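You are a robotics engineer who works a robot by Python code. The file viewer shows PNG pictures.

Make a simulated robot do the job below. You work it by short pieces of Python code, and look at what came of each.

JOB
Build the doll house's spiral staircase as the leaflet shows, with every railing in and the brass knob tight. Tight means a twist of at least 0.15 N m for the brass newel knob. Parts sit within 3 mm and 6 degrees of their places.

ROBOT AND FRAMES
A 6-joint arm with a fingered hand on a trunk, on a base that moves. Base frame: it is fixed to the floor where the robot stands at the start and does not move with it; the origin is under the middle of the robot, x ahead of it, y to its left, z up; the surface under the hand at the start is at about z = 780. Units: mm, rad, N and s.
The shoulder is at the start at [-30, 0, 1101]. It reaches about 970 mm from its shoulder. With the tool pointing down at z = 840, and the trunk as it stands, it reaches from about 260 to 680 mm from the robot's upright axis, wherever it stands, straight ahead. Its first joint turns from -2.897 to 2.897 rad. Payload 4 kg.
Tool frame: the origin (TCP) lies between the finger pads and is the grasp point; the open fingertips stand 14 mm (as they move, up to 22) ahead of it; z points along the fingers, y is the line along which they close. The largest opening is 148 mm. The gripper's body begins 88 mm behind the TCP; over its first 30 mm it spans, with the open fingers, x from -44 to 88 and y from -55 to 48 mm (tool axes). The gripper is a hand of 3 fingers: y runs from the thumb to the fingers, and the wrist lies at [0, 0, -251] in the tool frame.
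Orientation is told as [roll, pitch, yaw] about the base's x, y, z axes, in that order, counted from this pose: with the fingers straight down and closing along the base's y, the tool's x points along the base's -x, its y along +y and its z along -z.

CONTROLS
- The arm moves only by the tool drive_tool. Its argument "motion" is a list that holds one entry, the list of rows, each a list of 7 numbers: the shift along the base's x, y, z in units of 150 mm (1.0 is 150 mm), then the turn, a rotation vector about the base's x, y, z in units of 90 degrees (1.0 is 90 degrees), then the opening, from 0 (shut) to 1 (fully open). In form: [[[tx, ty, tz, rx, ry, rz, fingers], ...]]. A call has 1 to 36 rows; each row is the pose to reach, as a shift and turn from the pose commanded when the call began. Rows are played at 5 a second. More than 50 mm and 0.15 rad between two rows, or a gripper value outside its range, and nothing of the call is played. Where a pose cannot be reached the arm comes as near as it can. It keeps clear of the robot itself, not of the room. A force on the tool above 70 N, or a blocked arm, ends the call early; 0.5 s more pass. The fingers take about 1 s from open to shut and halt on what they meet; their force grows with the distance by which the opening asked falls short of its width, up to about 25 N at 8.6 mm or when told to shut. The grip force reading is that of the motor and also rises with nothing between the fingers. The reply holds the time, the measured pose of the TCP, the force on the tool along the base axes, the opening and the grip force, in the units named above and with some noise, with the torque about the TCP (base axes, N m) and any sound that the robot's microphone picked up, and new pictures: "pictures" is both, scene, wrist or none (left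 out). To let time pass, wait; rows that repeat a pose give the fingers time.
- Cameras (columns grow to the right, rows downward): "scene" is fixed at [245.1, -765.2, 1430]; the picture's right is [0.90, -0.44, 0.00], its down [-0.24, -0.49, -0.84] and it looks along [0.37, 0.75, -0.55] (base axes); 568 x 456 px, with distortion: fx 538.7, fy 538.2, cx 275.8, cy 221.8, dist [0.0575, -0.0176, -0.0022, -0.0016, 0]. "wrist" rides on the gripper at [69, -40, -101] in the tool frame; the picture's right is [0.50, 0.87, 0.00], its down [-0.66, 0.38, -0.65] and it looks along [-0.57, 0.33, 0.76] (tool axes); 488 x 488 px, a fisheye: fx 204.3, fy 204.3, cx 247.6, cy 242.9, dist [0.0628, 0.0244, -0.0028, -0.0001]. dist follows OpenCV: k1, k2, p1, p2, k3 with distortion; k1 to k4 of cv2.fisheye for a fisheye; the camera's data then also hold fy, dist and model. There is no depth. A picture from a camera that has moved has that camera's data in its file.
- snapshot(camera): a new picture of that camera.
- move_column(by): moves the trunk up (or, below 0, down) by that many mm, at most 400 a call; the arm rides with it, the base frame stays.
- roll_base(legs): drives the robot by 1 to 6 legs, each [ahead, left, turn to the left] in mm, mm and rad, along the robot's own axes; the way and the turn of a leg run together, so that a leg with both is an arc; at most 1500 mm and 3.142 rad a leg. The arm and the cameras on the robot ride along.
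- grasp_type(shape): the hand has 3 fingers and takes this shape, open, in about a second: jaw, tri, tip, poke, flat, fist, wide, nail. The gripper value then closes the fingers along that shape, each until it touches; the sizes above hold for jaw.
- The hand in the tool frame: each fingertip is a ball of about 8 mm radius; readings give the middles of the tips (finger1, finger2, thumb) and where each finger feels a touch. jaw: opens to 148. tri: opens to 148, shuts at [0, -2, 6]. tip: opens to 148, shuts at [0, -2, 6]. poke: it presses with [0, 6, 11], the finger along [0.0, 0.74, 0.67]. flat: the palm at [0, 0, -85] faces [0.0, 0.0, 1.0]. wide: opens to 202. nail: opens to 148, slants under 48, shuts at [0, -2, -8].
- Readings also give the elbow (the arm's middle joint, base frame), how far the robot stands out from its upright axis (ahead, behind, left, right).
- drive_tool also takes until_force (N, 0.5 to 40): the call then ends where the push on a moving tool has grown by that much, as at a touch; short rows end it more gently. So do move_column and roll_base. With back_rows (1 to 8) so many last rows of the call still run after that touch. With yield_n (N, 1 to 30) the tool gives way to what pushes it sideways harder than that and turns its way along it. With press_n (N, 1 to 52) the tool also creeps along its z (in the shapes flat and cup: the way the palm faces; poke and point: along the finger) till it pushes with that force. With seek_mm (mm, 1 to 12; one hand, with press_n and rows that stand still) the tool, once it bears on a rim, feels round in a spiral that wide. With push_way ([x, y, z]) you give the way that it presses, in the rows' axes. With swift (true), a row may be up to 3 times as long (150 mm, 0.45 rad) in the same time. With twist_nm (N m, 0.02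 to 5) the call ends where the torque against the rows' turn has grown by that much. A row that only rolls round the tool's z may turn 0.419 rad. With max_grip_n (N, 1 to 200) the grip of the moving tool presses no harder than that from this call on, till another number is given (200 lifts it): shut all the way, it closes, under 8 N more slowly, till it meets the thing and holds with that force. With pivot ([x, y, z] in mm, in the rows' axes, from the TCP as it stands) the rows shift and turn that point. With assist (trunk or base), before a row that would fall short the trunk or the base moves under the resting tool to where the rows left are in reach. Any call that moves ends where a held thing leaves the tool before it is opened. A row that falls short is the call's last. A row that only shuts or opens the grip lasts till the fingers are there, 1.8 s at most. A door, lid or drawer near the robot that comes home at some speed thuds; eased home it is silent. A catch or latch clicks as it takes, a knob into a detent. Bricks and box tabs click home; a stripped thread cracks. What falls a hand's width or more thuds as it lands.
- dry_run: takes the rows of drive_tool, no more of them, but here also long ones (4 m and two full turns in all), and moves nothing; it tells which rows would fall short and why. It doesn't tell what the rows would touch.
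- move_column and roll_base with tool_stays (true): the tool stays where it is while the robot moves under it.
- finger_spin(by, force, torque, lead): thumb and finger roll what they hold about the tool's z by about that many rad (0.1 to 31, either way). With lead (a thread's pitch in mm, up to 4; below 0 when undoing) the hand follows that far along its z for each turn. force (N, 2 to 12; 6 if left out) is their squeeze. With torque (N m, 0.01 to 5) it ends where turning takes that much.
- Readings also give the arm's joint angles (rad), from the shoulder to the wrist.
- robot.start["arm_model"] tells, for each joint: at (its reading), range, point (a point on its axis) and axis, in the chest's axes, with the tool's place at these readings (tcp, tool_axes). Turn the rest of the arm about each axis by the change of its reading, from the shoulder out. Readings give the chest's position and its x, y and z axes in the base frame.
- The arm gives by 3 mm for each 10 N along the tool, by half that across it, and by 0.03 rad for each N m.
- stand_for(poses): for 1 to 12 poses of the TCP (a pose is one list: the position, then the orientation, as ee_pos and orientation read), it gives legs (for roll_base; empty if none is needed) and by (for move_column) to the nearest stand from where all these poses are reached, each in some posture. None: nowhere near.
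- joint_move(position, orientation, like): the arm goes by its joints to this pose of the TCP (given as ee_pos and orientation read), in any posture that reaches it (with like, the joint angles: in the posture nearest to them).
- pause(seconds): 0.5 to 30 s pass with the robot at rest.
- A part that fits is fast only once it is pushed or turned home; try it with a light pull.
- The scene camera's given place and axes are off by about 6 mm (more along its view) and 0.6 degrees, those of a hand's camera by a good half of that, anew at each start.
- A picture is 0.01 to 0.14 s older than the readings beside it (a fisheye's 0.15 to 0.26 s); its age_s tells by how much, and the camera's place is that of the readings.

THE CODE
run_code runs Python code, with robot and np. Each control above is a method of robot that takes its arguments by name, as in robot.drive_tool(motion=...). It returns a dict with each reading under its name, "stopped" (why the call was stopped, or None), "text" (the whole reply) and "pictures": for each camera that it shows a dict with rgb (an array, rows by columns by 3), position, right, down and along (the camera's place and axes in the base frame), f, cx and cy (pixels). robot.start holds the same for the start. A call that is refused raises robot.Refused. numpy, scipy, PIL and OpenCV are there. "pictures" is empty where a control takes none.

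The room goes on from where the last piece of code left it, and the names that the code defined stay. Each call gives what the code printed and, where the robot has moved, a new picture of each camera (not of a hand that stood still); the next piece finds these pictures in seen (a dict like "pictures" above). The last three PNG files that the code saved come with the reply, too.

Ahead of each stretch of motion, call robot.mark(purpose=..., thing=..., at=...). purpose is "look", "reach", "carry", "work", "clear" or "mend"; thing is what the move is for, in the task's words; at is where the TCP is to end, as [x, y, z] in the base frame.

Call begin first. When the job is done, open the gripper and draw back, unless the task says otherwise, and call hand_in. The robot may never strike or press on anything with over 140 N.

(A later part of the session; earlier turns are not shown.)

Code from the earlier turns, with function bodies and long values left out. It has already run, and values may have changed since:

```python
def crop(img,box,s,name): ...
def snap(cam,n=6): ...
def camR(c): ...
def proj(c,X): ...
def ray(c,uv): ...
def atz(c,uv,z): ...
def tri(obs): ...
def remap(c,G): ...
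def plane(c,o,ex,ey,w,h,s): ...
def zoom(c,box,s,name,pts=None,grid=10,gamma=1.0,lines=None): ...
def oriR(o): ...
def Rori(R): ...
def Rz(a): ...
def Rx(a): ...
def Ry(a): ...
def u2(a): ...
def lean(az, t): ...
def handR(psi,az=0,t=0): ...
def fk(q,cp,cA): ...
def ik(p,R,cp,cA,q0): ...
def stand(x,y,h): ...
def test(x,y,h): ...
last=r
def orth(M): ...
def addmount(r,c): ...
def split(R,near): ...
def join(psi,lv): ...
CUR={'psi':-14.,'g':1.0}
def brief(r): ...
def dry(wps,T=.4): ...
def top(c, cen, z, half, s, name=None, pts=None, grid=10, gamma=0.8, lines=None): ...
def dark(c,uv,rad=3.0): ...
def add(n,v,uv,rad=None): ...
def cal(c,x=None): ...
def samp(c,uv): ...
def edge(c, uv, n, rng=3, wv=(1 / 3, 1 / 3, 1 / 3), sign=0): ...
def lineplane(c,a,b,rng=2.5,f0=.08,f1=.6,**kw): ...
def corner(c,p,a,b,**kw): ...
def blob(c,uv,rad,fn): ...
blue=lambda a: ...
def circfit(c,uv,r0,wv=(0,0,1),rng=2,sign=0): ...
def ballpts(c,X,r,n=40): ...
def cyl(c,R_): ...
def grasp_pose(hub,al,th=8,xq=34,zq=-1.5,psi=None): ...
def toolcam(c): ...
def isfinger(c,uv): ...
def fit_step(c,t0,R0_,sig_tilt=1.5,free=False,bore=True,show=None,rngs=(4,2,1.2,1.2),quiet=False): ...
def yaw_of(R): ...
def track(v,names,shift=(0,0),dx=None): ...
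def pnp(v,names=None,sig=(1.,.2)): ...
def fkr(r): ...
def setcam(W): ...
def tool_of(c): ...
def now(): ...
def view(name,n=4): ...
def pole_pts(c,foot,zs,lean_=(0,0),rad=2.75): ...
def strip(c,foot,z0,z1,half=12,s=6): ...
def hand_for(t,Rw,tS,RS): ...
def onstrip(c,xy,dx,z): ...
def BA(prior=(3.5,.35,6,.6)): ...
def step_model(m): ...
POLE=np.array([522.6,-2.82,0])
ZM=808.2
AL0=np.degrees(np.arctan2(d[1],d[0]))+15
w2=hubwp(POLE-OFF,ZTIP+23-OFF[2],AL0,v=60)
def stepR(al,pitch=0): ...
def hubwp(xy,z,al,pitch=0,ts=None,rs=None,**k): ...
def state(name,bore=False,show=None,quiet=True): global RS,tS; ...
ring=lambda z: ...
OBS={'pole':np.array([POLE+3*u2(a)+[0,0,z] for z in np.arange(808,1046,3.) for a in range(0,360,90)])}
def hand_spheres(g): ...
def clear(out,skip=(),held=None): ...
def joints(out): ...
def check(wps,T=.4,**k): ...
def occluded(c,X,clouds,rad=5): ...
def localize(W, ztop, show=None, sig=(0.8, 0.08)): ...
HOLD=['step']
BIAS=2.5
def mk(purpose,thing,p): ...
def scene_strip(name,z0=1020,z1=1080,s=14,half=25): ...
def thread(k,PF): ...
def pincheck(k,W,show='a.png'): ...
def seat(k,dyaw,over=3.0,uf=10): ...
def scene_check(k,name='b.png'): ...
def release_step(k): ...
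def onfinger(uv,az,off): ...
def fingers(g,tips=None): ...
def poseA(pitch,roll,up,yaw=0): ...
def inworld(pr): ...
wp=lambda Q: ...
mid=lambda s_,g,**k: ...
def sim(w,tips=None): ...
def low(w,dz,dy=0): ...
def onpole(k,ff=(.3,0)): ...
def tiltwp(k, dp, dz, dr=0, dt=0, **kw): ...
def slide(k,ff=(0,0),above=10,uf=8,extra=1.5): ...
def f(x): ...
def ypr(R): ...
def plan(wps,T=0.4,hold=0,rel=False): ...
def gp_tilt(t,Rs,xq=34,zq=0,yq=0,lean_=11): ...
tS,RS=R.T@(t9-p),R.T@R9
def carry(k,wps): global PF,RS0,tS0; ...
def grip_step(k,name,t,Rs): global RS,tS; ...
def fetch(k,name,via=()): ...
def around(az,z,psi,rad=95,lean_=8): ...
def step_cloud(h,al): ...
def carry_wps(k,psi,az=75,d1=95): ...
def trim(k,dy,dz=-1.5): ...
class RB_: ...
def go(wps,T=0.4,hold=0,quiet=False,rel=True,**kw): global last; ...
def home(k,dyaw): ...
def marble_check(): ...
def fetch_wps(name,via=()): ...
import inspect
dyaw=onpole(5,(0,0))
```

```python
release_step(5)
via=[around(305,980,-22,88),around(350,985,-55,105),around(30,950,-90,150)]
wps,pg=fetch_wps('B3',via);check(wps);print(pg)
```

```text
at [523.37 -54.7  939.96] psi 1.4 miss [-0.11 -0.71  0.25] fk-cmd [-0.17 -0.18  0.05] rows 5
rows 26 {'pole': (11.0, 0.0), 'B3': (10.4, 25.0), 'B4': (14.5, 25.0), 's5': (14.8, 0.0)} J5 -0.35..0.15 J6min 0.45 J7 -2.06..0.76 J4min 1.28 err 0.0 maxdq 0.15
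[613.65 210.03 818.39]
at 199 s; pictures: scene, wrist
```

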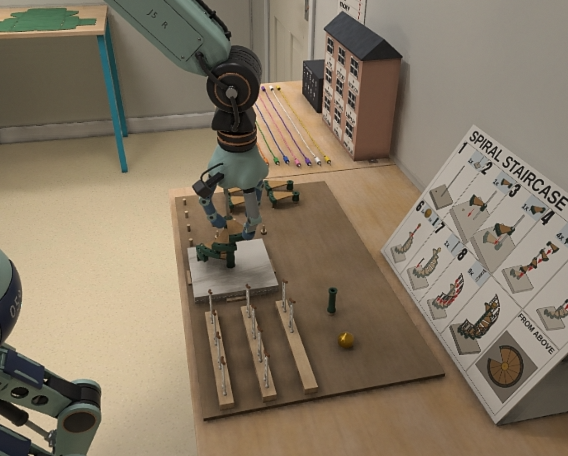

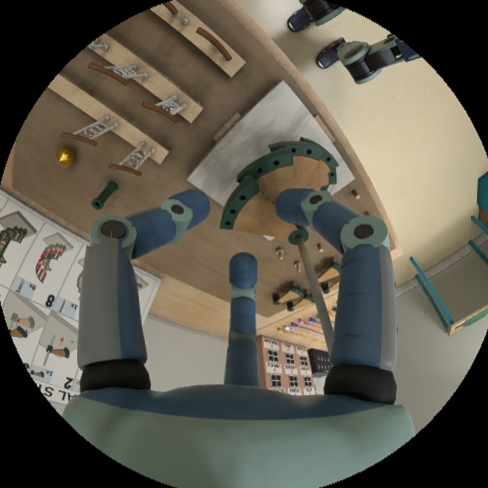

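```python
W=view('Z5',6)
fetch(6,'B3',via)
wps=carry_wps(6,31,55);check(wps,held=step_cloud(np.zeros(3),0)@RS.T+tS)
```

```text
26 {'pole': (11.0, 0.0), 'B3': (10.4, 25.0), 'B4': (14.5, 25.0), 's5': (14.8, 0.0)} J5 -0.35..0.15 J6min 0.45 J7 -2.06..0.76 J4min 1.28 err 0.0 maxdq 0.15
  at [614.43 209.31 834.08] psi -103.4 miss [ 0.78 -0.72 -1.31] fk-cmd [ 0.78 -0.72 -1.31] rows 28
step fit d [ 0.18 -0.55 -1.01 -0.35 -0.    0.21] sd [0.1  0.15 0.16 0.26 0.17 0.12] n 49 rms 0.12 holes [-0.02 -0.02  0.07  0.03  0.02 -0.05  0.01 -0.11] {}
  at [612.59 209.06 816.08] psi -103.4 miss [-1.32 -0.01 -0.77] fk-cmd [-0.69 -0.58 -1.82] rows 6
  before closing: hub [ 0.84 47.48 10.87] tips over tread -2.19
  at [613.27 210.23 818.16] psi -103.4 miss [0.25 0.77 0.88] fk-cmd [-0.31  0.3  -0.57] rows 4
  before closing: hub [-0.4  46.95 12.88] tips over tread -0.03
t:208.4 | force:[-0.6, -0.4, 0.4] | torque:[0.01, 0.01, 0.01] | grip_width:31.4 | gripper_force:15.0 | fingertips:[[21.0, 10.7, 5.1], [-19.7, 9.3, 5.3], [0.1, -20.7, 5.0]] | joint angles:[-0.466, 0.665, 0.0, 1.77, -0.372, 0.421, 0.771] {'mean force': [-0.11, 0.27, 0.23], 'touch': [[16.0, 8.9, 5.4], [-14.5, 9.0, 4.6], [-0.1, -15.5, 6.0]], "joints allow a turn about the tool's z of": [2.269, -3.665]}
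  at [613.29 210.22 818.2 ] psi -103.3 miss [ 0.02 -0.    0.03] fk-cmd [-0.29  0.3  -0.54] rows 4
  in hand [-0.5  47.19 10.13] hub(fk) [660.15 198.69 817.23] yaw 167.67 pitch -2.02 roll -0.17
  tips [[36.5, -22.1, -0.8], [38.5, 18.6, -1.1], [67.8, -1.7, -5.5]]
rows 24 {'pole': (7.6, 23.0), 'B4': (15.0, 1.0)} J5 -0.37..0.11 J6min 0.43 J7 -2.49..0.77 J4min 1.51 err 0.0 maxdq 0.22
at 208 s; pictures: scene, wrist
```

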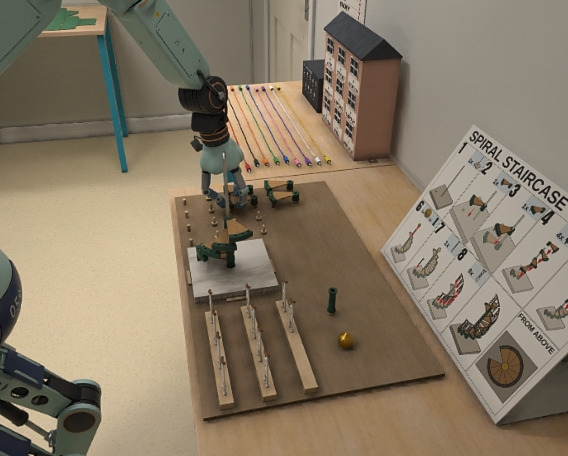

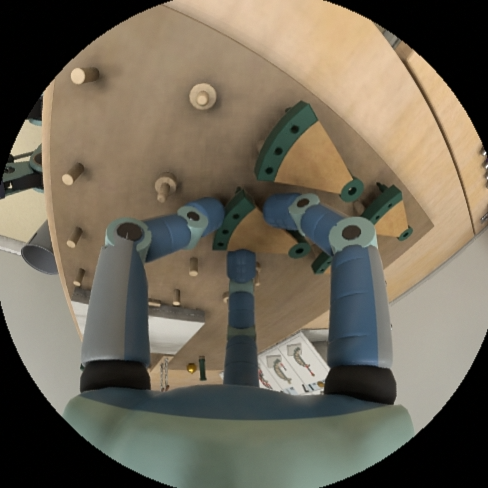

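```python
carry(6,carry_wps(6,31,55))
dyaw=onpole(6,(0,0));print(dyaw)
```

```text
24 {'pole': (7.6, 23.0), 'B4': (15.0, 1.0)} J5 -0.37..0.11 J6min 0.43 J7 -2.49..0.77 J4min 1.51 err 0.0 maxdq 0.22
t:213.7 | force:[1.2, -0.7, -0.1] | torque:[-0.01, 0.02, 0.04] | grip_width:31.0 | gripper_force:14.8 | fingertips:[[19.7, 11.4, 4.6], [-19.3, 11.0, 5.0], [0.5, -20.2, 4.3]] | joint angles:[0.105, 0.286, 0.0, 1.534, 0.096, 1.258, -2.482] {'mean force': [0.05, 0.33, -0.35], 'touch': [[16.0, 8.6, 5.0], [-14.4, 9.2, 4.9], [0.0, -15.1, 5.8]], "joints allow a turn about the tool's z of": [5.411, -0.524]}
  at [ 547.3   -43.17 1075.51] psi 30.3 miss [0.67 1.17 1.57] fk-cmd [0.67 1.17 1.57] rows 26
  in hand [-1.04 48.15 10.55] hub(fk) [ 523.48   -0.28 1070.56] yaw 300.58 pitch 2.60 roll 0.00
  tips [[37.1, -20.9, -0.0], [37.7, 18.1, -0.4], [68.5, -1.9, -4.7]]
  pole in fk frame [ 523.33   -1.55 1044.73] n 64 8 x [ 0.01 -0.92 -0.99 -0.05 -0.    0.01]
  hub bottom [ 523.9    -0.98 1052.57]
t:216.7 | force:[0.9, 1.0, 0.4] | torque:[0.02, 0.01, -0.07] | grip_width:30.0 | gripper_force:15.1 | fingertips:[[19.7, 11.4, 4.6], [-19.3, 11.0, 5.0], [0.5, -20.2, 4.3]] | joint angles:[0.106, 0.318, 0.0, 1.587, 0.098, 1.176, -2.508] {'mean force': [0.63, 1.09, -0.01], 'touch': [[15.0, 10.3, 5.1], [-15.6, 8.6, 5.2], [0.2, -14.0, 6.2]], "joints allow a turn about the tool's z of": [5.411, -0.349]}
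  at [ 546.86  -44.37 1041.28] psi 31.2 miss [-0.69 -0.6  -2.28] fk-cmd [-0.15  0.33 -1.03] rows 14
  in hand [-2.42 48.64  8.95] hub(fk) [ 523.36   -0.91 1038.04] yaw 300.24 pitch 0.07 roll 0.64
  side correction -0.29 0.42
t:221.2 | force:[1.7, 0.6, 0.6] | torque:[0.02, 0.02, -0.09] | grip_width:29.8 | gripper_force:14.7 | fingertips:[[19.7, 11.4, 4.6], [-19.3, 11.0, 5.0], [0.7, -19.3, 5.4]] | joint angles:[0.094, 0.421, 0.0, 1.707, 0.089, 0.935, -2.515] {'mean force': [0.62, 1.74, 0.89], 'touch': [[15.8, 10.4, 5.3], [-14.7, 10.7, 4.4], [-0.4, -14.1, 5.6]], "joints allow a turn about the tool's z of": [5.411, -0.349]}
  at [546.26 -44.03 949.65] psi 31.5 miss [-0.64 -0.42  0.92] fk-cmd [-0.76 -0.15  0.1 ] rows 9
  in hand [-2.19 48.95  7.72] hub(fk) [522.25  -0.74 946.44] yaw 300.59 pitch 0.01 roll 0.25
   lower hole [ 0.36 -1.59] r 57.59   lower hole [ 0.52 -1.85] r 57.54
   lower step yaw err [-0.55 -1.  ] pin yaw err -0.74 pin above 6.2
-0.0352281255603657
at 221 s; pictures: scene, wrist, b.png, a.png
```

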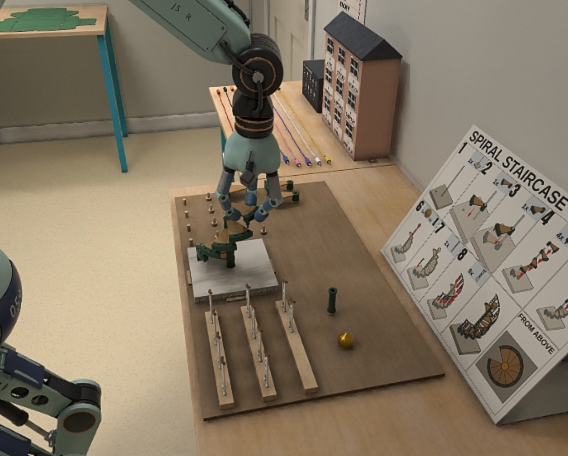

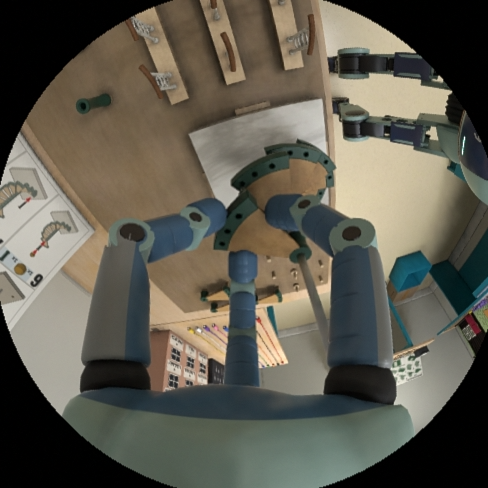

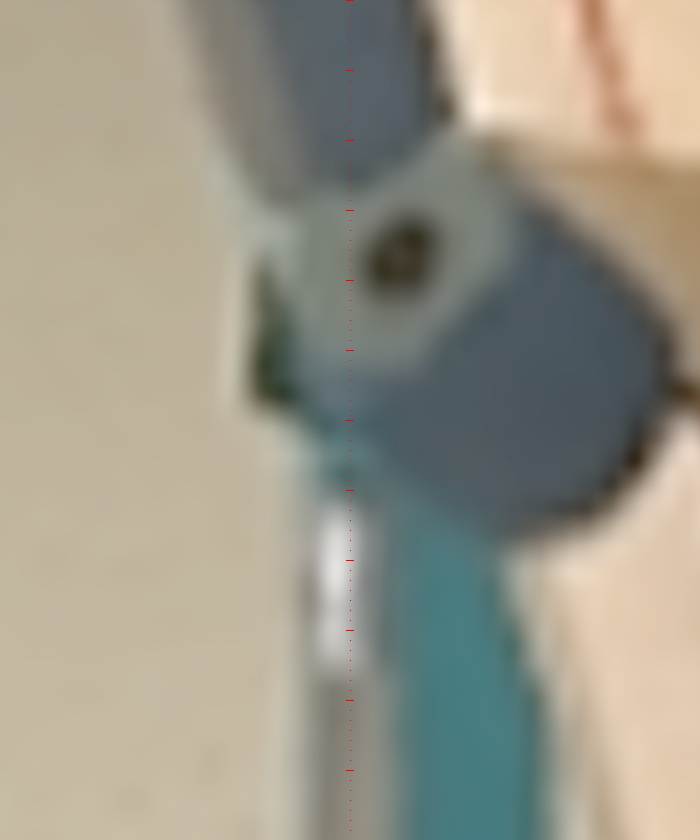

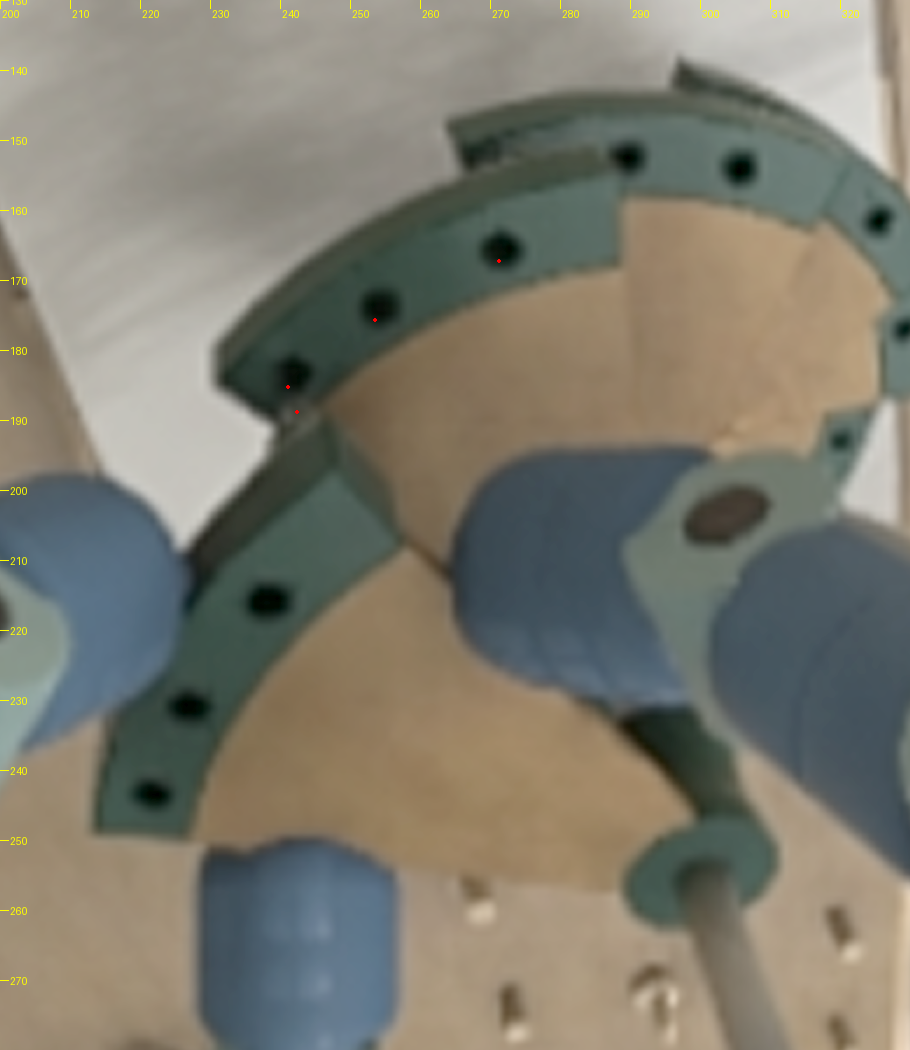

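```python
home(6,dyaw)
```

```text
t:224.2 | force:[1.7, 0.3, 2.7] | torque:[0.06, 0.02, -0.06] | grip_width:29.9 | gripper_force:15.5 | fingertips:[[20.7, 12.3, 5.5], [-19.3, 11.0, 5.0], [0.4, -19.7, 4.9]] | joint angles:[0.093, 0.445, 0.0, 1.714, 0.093, 0.902, -2.517] {'mean force': [1.3, 0.27, 3.12], 'touch': [[15.8, 10.6, 5.3], [-15.2, 9.0, 4.7], [-0.3, -14.0, 6.4]], "joints allow a turn about the tool's z of": [5.411, -0.349]}
  at [547.73 -43.91 935.15] psi 31.4 miss [1.48 0.13 1.73] fk-cmd [0.88 0.01 1.81] rows 14
  in hand [-1.13 48.7   6.31] hub(fk) [523.1   -1.45 933.29] yaw 301.63 pitch -1.38 roll 0.29
  above seat -0.91
at 224 s; pictures: scene, wrist, a.png, b.png
```

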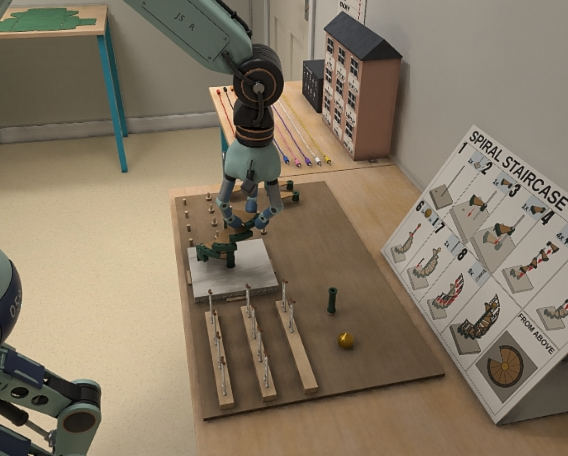

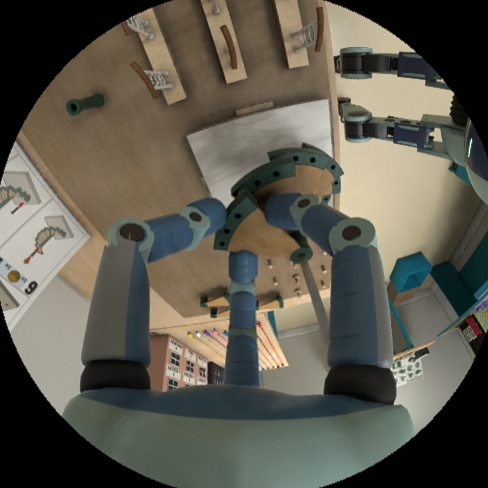

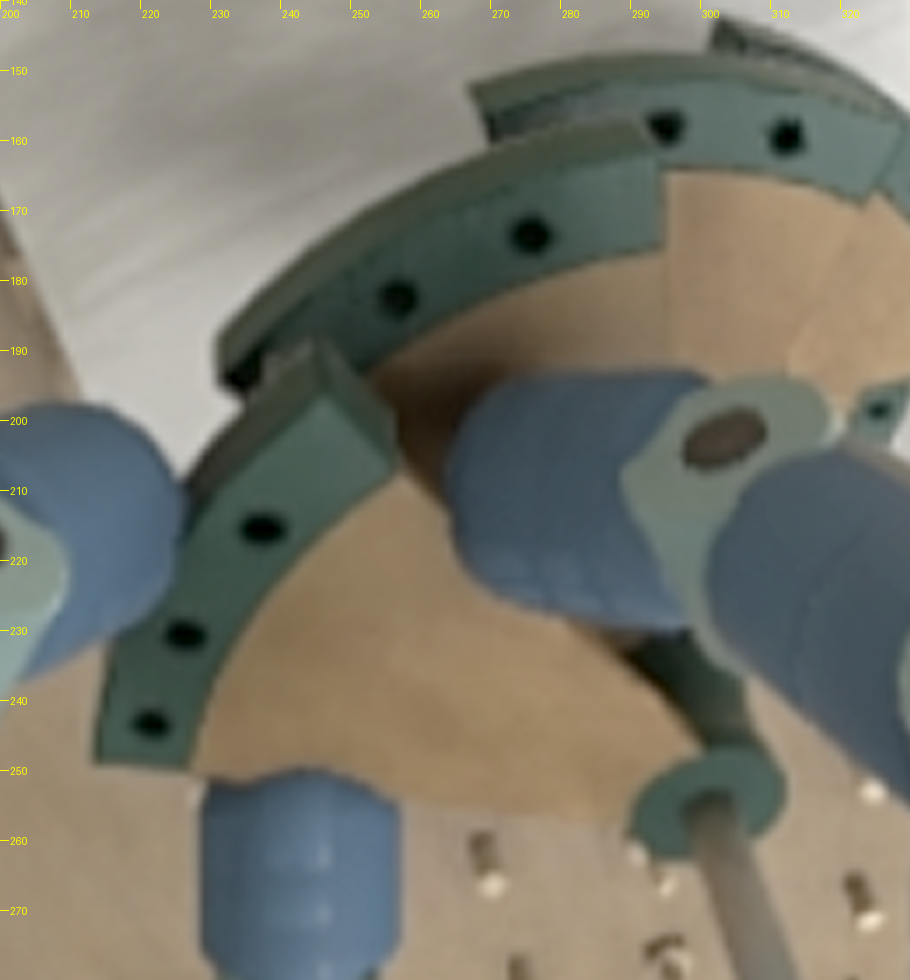

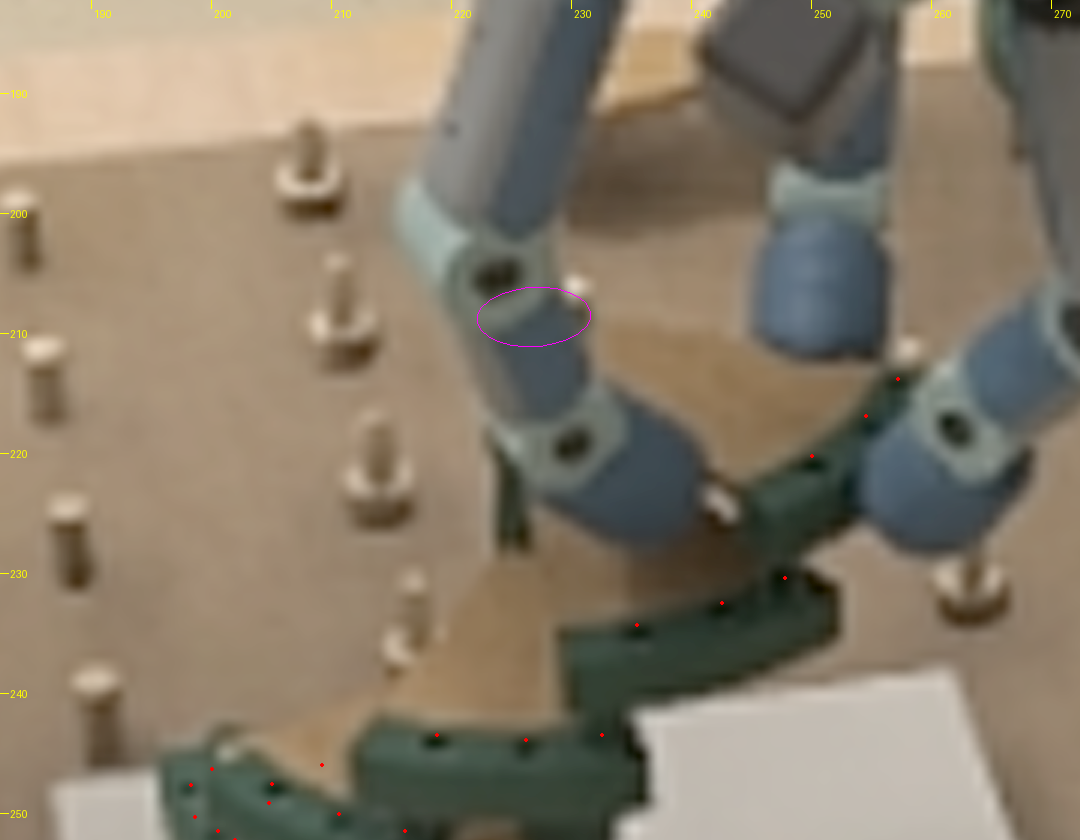

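```python
release_step(6)
W=view('Z6',6);zoom(W,(200,130,330,280),7,'a.png',gamma=.7);scene_check(6)
via=[around(335,1000,0,88),around(20,995,-45,115),around(48,945,-88,185)]
wps,pg=fetch_wps('B4',via);check(wps);print(pg)
```

```text
at [549.53 -49.06 959.03] psi 31.6 miss [-0.8  -0.89 -2.12] fk-cmd [ 0.08 -0.88 -0.31] rows 5
rows 30 {'pole': (15.4, 3.2), 'B4': (10.4, 29.0), 's6': (16.4, 0.0)} J5 -0.36..0.09 J6min 0.52 J7 -2.48..0.84 J4min 1.32 err 0.0 maxdq 0.14
[626.2  263.21 818.39]
at 226 s; pictures: scene, wrist, a.png, b.png
```

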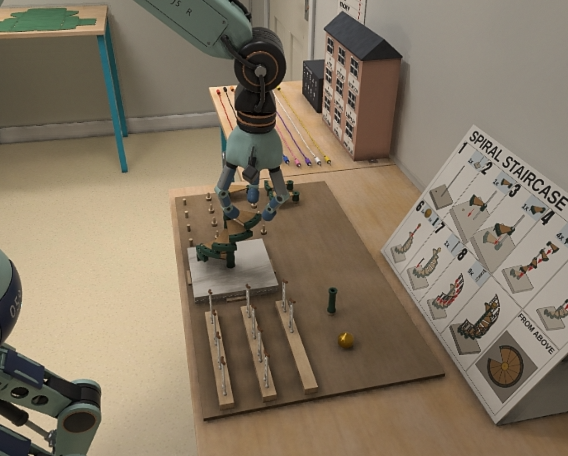

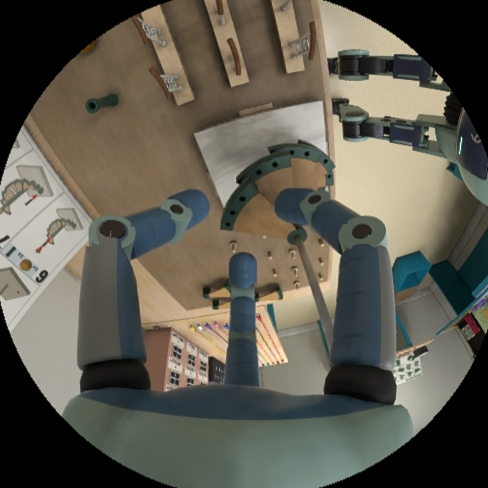

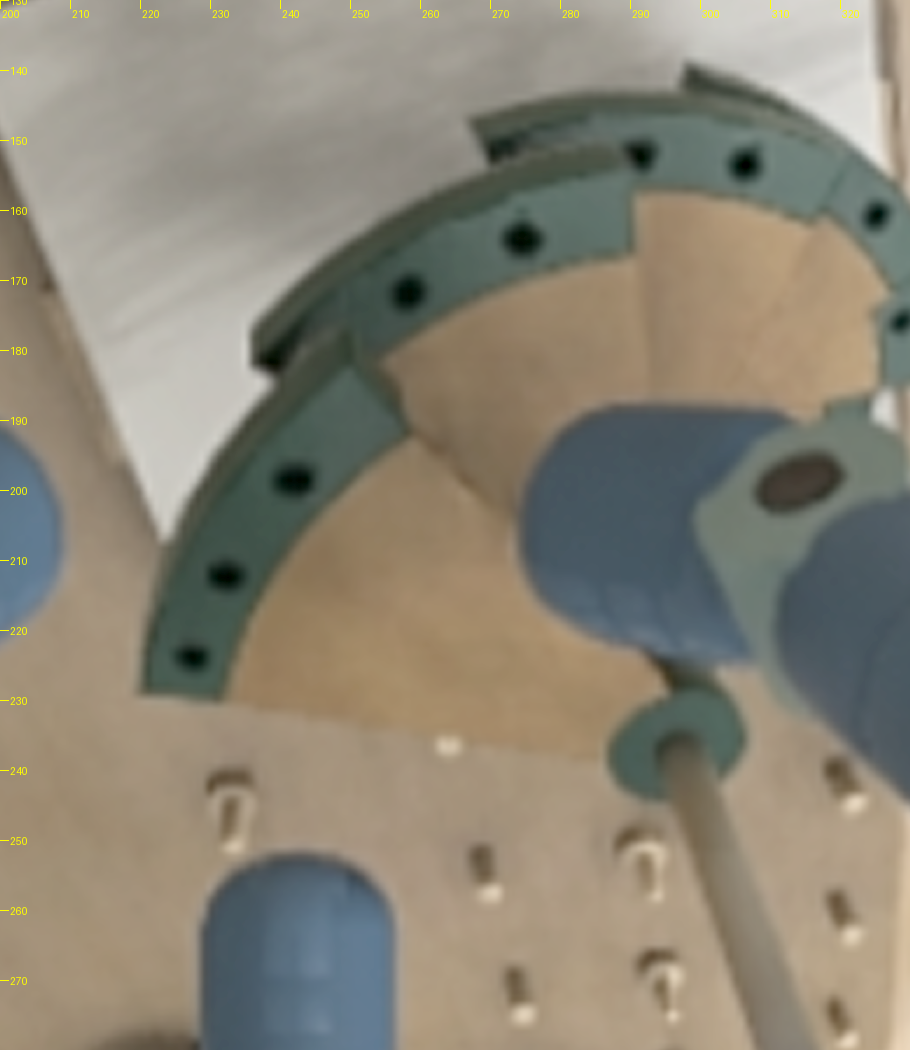

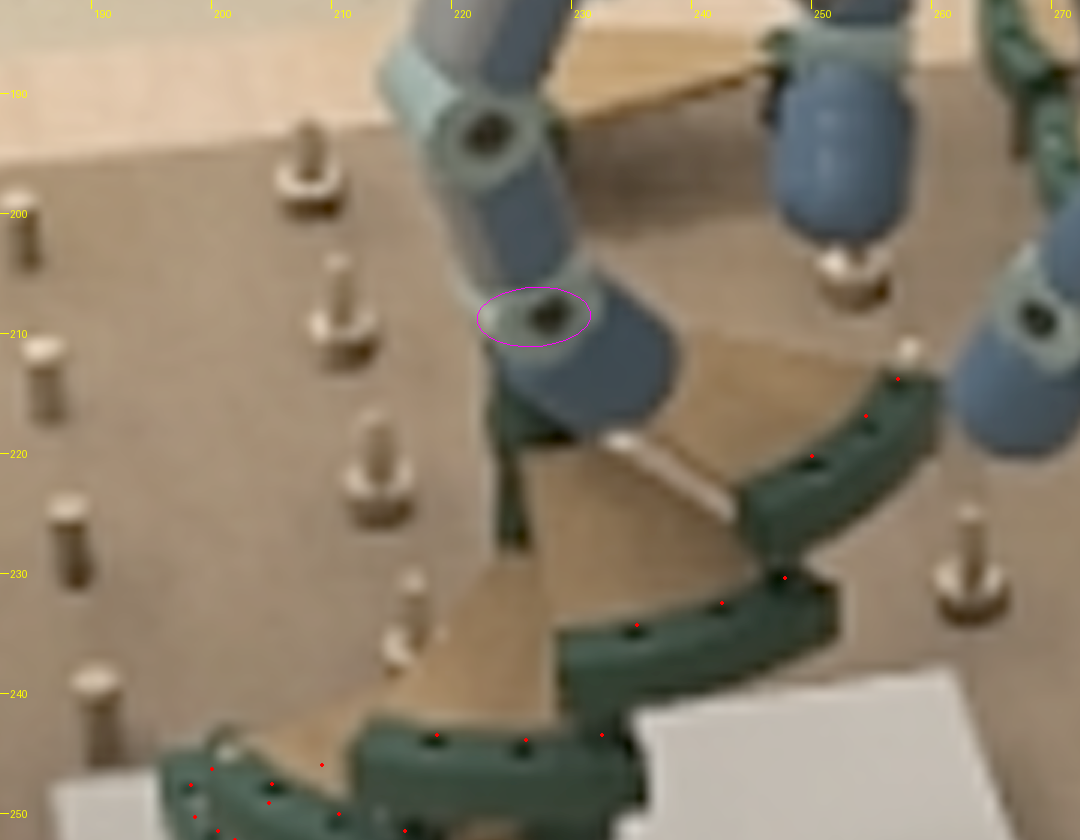

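```python
fetch(7,'B4',via)
print([j['range'] for j in robot.start['arm_model']['joints']] if 'joints' in robot.start['arm_model'] else robot.start['arm_model'])
wps=carry_wps(7,61,55);check(wps,held=step_cloud(np.zeros(3),0)@RS.T+tS)
w2=wps+[hubwp(POLE,ZM+18*8,AL0+210,BIAS+1.5)];check(w2)
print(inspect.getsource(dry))
```

```text
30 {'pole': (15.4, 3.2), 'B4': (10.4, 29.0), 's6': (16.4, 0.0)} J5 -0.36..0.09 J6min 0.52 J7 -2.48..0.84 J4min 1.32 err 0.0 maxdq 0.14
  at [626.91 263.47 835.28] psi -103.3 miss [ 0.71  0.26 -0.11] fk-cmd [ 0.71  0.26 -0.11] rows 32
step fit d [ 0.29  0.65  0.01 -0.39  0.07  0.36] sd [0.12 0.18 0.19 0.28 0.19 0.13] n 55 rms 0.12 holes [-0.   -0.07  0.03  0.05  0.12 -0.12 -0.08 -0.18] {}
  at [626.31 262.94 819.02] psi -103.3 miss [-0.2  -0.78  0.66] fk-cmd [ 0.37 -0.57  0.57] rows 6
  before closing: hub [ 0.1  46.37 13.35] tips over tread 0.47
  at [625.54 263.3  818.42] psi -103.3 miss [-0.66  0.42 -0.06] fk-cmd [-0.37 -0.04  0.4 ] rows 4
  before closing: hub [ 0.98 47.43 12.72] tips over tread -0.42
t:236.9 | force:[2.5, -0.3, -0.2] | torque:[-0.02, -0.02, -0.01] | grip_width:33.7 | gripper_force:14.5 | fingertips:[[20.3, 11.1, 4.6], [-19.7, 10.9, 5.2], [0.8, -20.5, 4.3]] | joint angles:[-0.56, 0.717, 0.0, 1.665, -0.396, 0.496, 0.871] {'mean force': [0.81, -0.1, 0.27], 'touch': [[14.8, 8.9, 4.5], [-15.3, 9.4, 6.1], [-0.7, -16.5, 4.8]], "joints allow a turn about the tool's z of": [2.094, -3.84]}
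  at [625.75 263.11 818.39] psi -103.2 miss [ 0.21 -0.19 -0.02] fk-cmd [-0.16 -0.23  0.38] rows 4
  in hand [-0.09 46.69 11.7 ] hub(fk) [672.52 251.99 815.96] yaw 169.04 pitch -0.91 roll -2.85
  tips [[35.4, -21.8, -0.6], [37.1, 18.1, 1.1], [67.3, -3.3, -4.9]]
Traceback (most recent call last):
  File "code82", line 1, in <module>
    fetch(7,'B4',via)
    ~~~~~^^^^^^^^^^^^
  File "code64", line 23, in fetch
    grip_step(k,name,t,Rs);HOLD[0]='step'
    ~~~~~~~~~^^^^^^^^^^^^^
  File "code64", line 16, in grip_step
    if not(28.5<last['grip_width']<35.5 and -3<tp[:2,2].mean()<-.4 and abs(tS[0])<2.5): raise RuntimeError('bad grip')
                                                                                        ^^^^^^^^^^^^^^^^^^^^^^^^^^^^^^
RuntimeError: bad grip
at 237 s; pictures: scene, wrist
```

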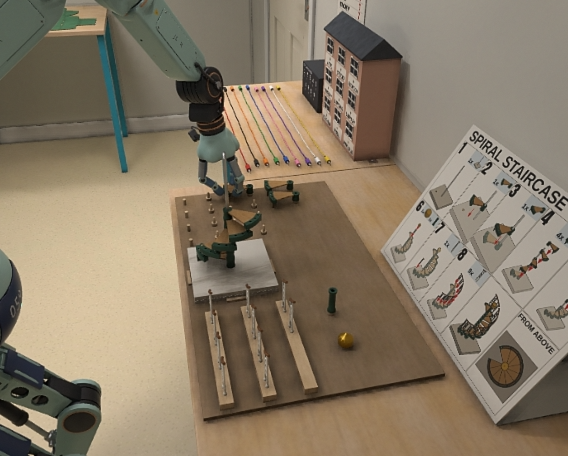

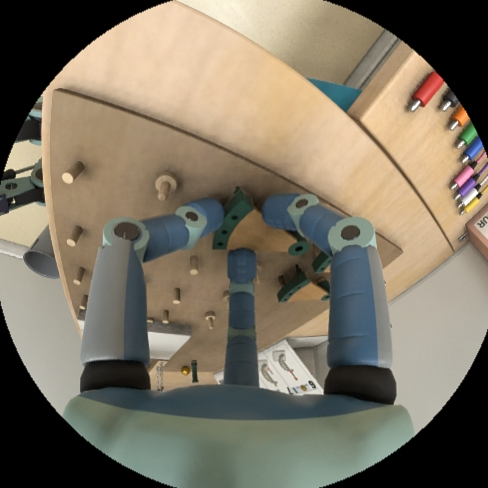

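```python
p,R=now();CUR['g']=33/148
mk('mend','eighth step of the staircase',p+[0,0,-1.5])
go([dict(g=44,t=.4),dict(p=p+[0,0,-1.3],t=.3)],T=.01,hold=2,quiet=True)
W=view('Q7');t,Rs=fit_step(cal(W),np.array([674,251.6,815]),Rz(168),sig_tilt=.3,quiet=False);p,R=now();h=R.T@(t-p)
pre=((p+R@[0,11,6]-t)@Rs)[2];print(t,yaw_of(Rs),'hub',h,'tips over tread %.2f'%pre)
```

```text
at [625.5  263.33 817.33] psi -103.3 miss [-0.25  0.22  0.23] fk-cmd [-0.41 -0.01  0.61] rows 6
step fit d [-1.03  1.03 -0.26  0.14  0.02  1.88] sd [0.11 0.16 0.14 0.22 0.16 0.12] n 51 rms 0.25 holes [-0.02  0.07  0.08 -0.06 -0.06  0.15  0.06  0.01] {}
[672.97 252.63 814.74] 169.87602990016813 hub [ 0.55 47.25 11.95] tips over tread -1.16
at 239 s; pictures: scene, wrist
```

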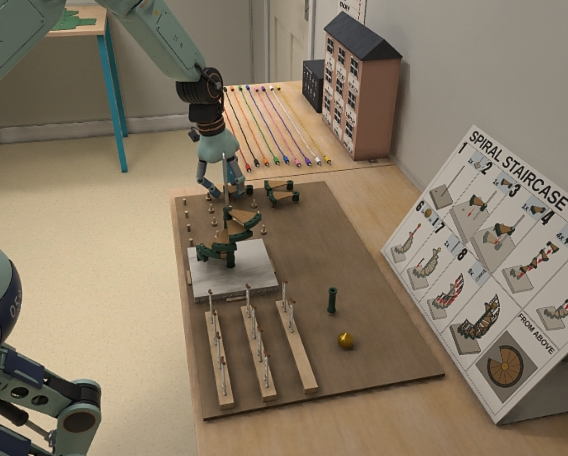

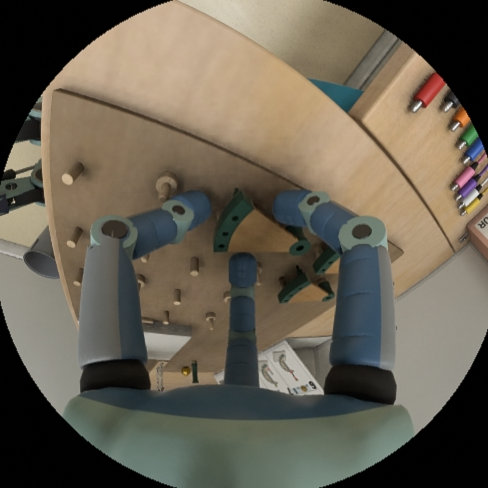

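```python
go([dict(g=0)],T=.01,hold=2,max_grip_n=15);p,R=now();tS,RS=R.T@(t+[0,0,1]-p),R.T@Rs;OBS.pop('B4',None)
state('G7',bore=True);tp=(np.array(last['fingertips'])-tS)@RS;print('  tips',tp.round(1).tolist())
HOLD[0]='step'
print(robot.start['arm_model'])
wps=carry_wps(7,61,55);check(wps,held=step_cloud(np.zeros(3),0)@RS.T+tS)
w2=wps+[hubwp(POLE,ZM+18*8,AL0+210,BIAS+1.5)];check(w2)
```

```text
t:240.8 | force:[-1.0, 0.0, -0.5] | torque:[0.0, 0.03, -0.01] | grip_width:31.2 | gripper_force:14.9 | fingertips:[[21.2, 11.0, 5.0], [-20.3, 11.1, 4.5], [0.1, -19.9, 5.4]] | joint angles:[-0.56, 0.719, 0.0, 1.665, -0.394, 0.494, 0.871] {'mean force': [-0.03, -0.01, -0.16], 'touch': [[15.6, 10.3, 5.2], [-15.4, 10.3, 4.7], [-0.1, -15.3, 5.8]], "joints allow a turn about the tool's z of": [2.094, -3.84]}
  at [625.37 263.52 817.32] psi -103.3 miss [-0.12  0.19 -0.01] fk-cmd [-0.54  0.18  0.61] rows 4
  in hand [ 0.34 48.24  9.28] hub(fk) [673.25 252.53 817.5 ] yaw 169.27 pitch -1.90 roll 0.09
  tips [[36.5, -22.5, -1.8], [38.3, 18.9, -1.1], [67.8, -2.8, -7.1]]
{'at': [0.61628, 0.1501, 0.0, 1.94499, 0.11065, 0.92433, -2.24833], 'range': [[-2.86234, 2.86234], [-1.46608, 2.05949], [0.0, 0.0], [0.03491, 2.56563], [-2.86234, 2.86234], [-2.00713, 2.00713], [-3.00197, 3.00197]], 'point': [[30.0, 0.0, -167.5], [30.0, 0.0, 0.0], [43.7, -9.7, 111.1], [106.4, -54.1, 364.5], [200.0, -120.4, 342.0], [366.0, -238.0, 224.4], [376.7, -238.0, 155.2]], 'axis': [[0.0, 0.0, -1.0], [0.578, 0.8161, 0.0], [0.0, 0.0, 0.0], [0.578, 0.8161, 0.0], [0.7064, -0.5003, -0.5007], [0.6196, 0.7791, 0.0956], [0.1523, 0.0001, -0.9883]], 'slides': [False, False, False, False, False, False, False], 'tcp': [404.2, -238.0, -23.4], 'tool_axes': [[-0.9883, 0.0, -0.1523], [0.0, 1.0, 0.0001], [0.1523, 0.0001, -0.9883]]}
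rows 28 {'pole': (7.7, 27.0)} J5 -0.39..0.10 J6min 0.49 J7 -2.90..0.87 J4min 1.42 err 0.0 maxdq 0.20
rows 31 {'pole': (12.2, 30.0), 's6': (8.7, 30.0)} J5 -0.39..0.10 J6min 0.49 J7 -2.90..0.87 J4min 1.42 err 0.0 maxdq 0.20
at 241 s; pictures: scene, wrist
```

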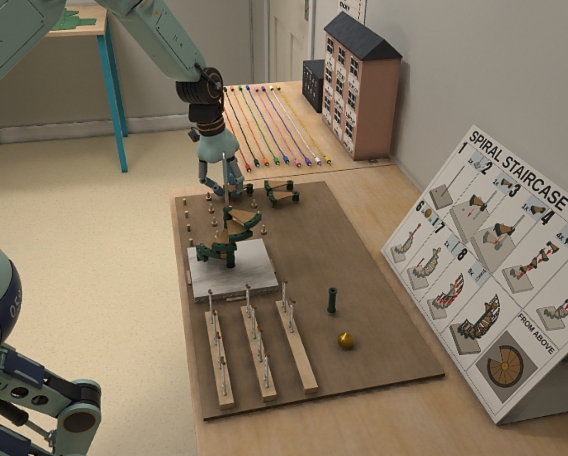

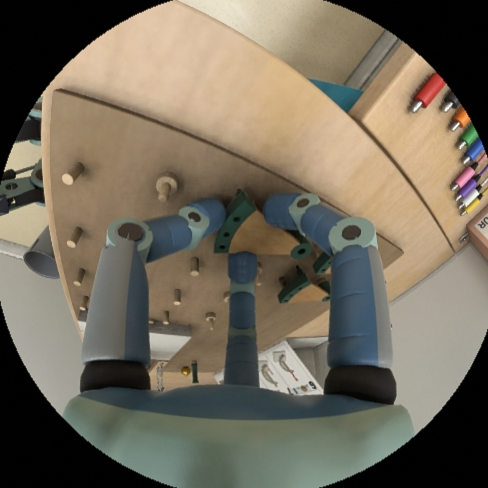

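```python
dry(w2)
w3=wps+[hubwp(POLE,ZM+18*8,AL0+213,BIAS+1.5)];dry(w3)
```

```text
31 every row is in reach
fingertips at the last pose, as now bent (base frame): [[544.0, -39.0, 953.0], [565.0, -4.0, 953.0], [581.0, -37.0, 950.0]]
31 every row is in reach
fingertips at the last pose, as now bent (base frame): [[546.0, -38.0, 953.0], [565.0, -2.0, 953.0], [583.0, -34.0, 950.0]]
at 241 s; pictures: scene, wrist
```

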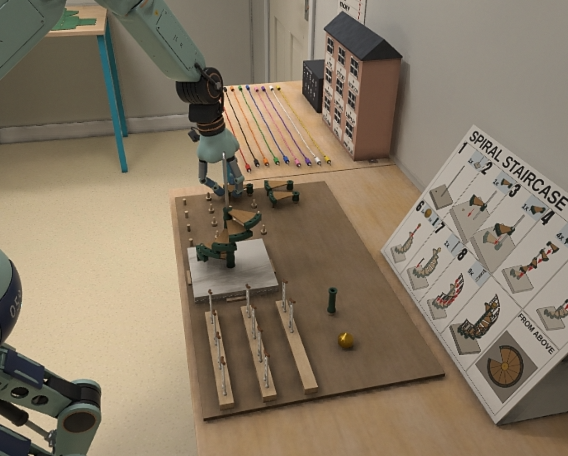

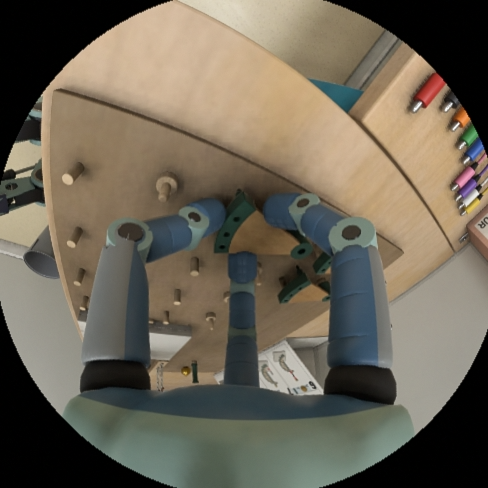

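```python
carry(7,wps)
dyaw=onpole(7,(0,0));print(dyaw)
```

```text
28 {'pole': (7.7, 27.0)} J5 -0.39..0.10 J6min 0.49 J7 -2.90..0.87 J4min 1.42 err 0.0 maxdq 0.20
t:246.9 | force:[-0.6, 0.3, 0.0] | torque:[0.03, -0.02, 0.05] | grip_width:30.6 | gripper_force:15.0 | fingertips:[[20.3, 11.2, 5.0], [-19.0, 12.6, 5.2], [0.3, -19.7, 4.2]] | joint angles:[0.042, 0.339, 0.0, 1.456, 0.045, 1.304, -2.899] {'mean force': [0.04, -0.41, 0.18], 'touch': [[15.1, 11.5, 4.7], [-16.0, 10.6, 4.9], [0.5, -14.0, 5.7]], "joints allow a turn about the tool's z of": [5.76, 0.0]}
  at [ 565.54  -28.01 1072.82] psi 58.9 miss [ 0.91 -0.09  0.04] fk-cmd [ 0.91 -0.09  0.04] rows 30
  in hand [-0.69 49.13  9.39] hub(fk) [ 523.22   -1.58 1069.16] yaw 330.14 pitch 3.27 roll -0.25
  tips [[37.6, -21.8, -2.4], [37.1, 17.5, -2.0], [68.7, -2.5, -6.7]]
  pole in fk frame [ 522.54   -1.34 1044.44] n 63 8 x [-0.14 -0.61 -1.19 -0.09 -0.03  0.  ]
  hub bottom [ 524.08   -2.16 1051.19]
t:249.8 | stopped:stopped in row 13: the held thing left the tool; the commanded pose is now the measured one | force:[0.2, 0.5, -0.9] | torque:[0.0, 0.0, 0.01] | grip_width:13.5 | gripper_force:14.8 | fingertips:[[5.0, 1.8, 0.1], [-6.6, 2.8, 1.5], [0.4, -7.9, 3.4]] | joint angles:[0.038, 0.367, 0.0, 1.497, 0.045, 1.246, -2.92] {'touch': [[24.0, 18.8, -28.7], [-15.6, 12.1, -15.4], None], "joints allow a turn about the tool's z of": [5.934, 0.0], 'stopped in row 13': 'the held thing left the tool; the commanded pose is now the measured one'}
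  at [ 564.73  -26.05 1044.27] psi 60.1 miss [-0.39  0.62  2.6 ] fk-cmd [0. 0. 0.] rows 14
  in hand [-1.61 47.71  9.78] hub(fk) [ 523.44   -0.44 1040.57] yaw 351.83 pitch 2.41 roll -1.19
Traceback (most recent call last):
  File "code86", line 2, in <module>
    dyaw=onpole(7,(0,0));print(dyaw)
  File "code51", line 7, in onpole
    if last['stopped'] or np.linalg.norm(tS-tS0)>2.5: raise RuntimeError('thread')
                                                      ^^^^^^^^^^^^^^^^^^^^^^^^^^^^
RuntimeError: thread
at 250 s; pictures: scene, wrist, a.png, b.png
```

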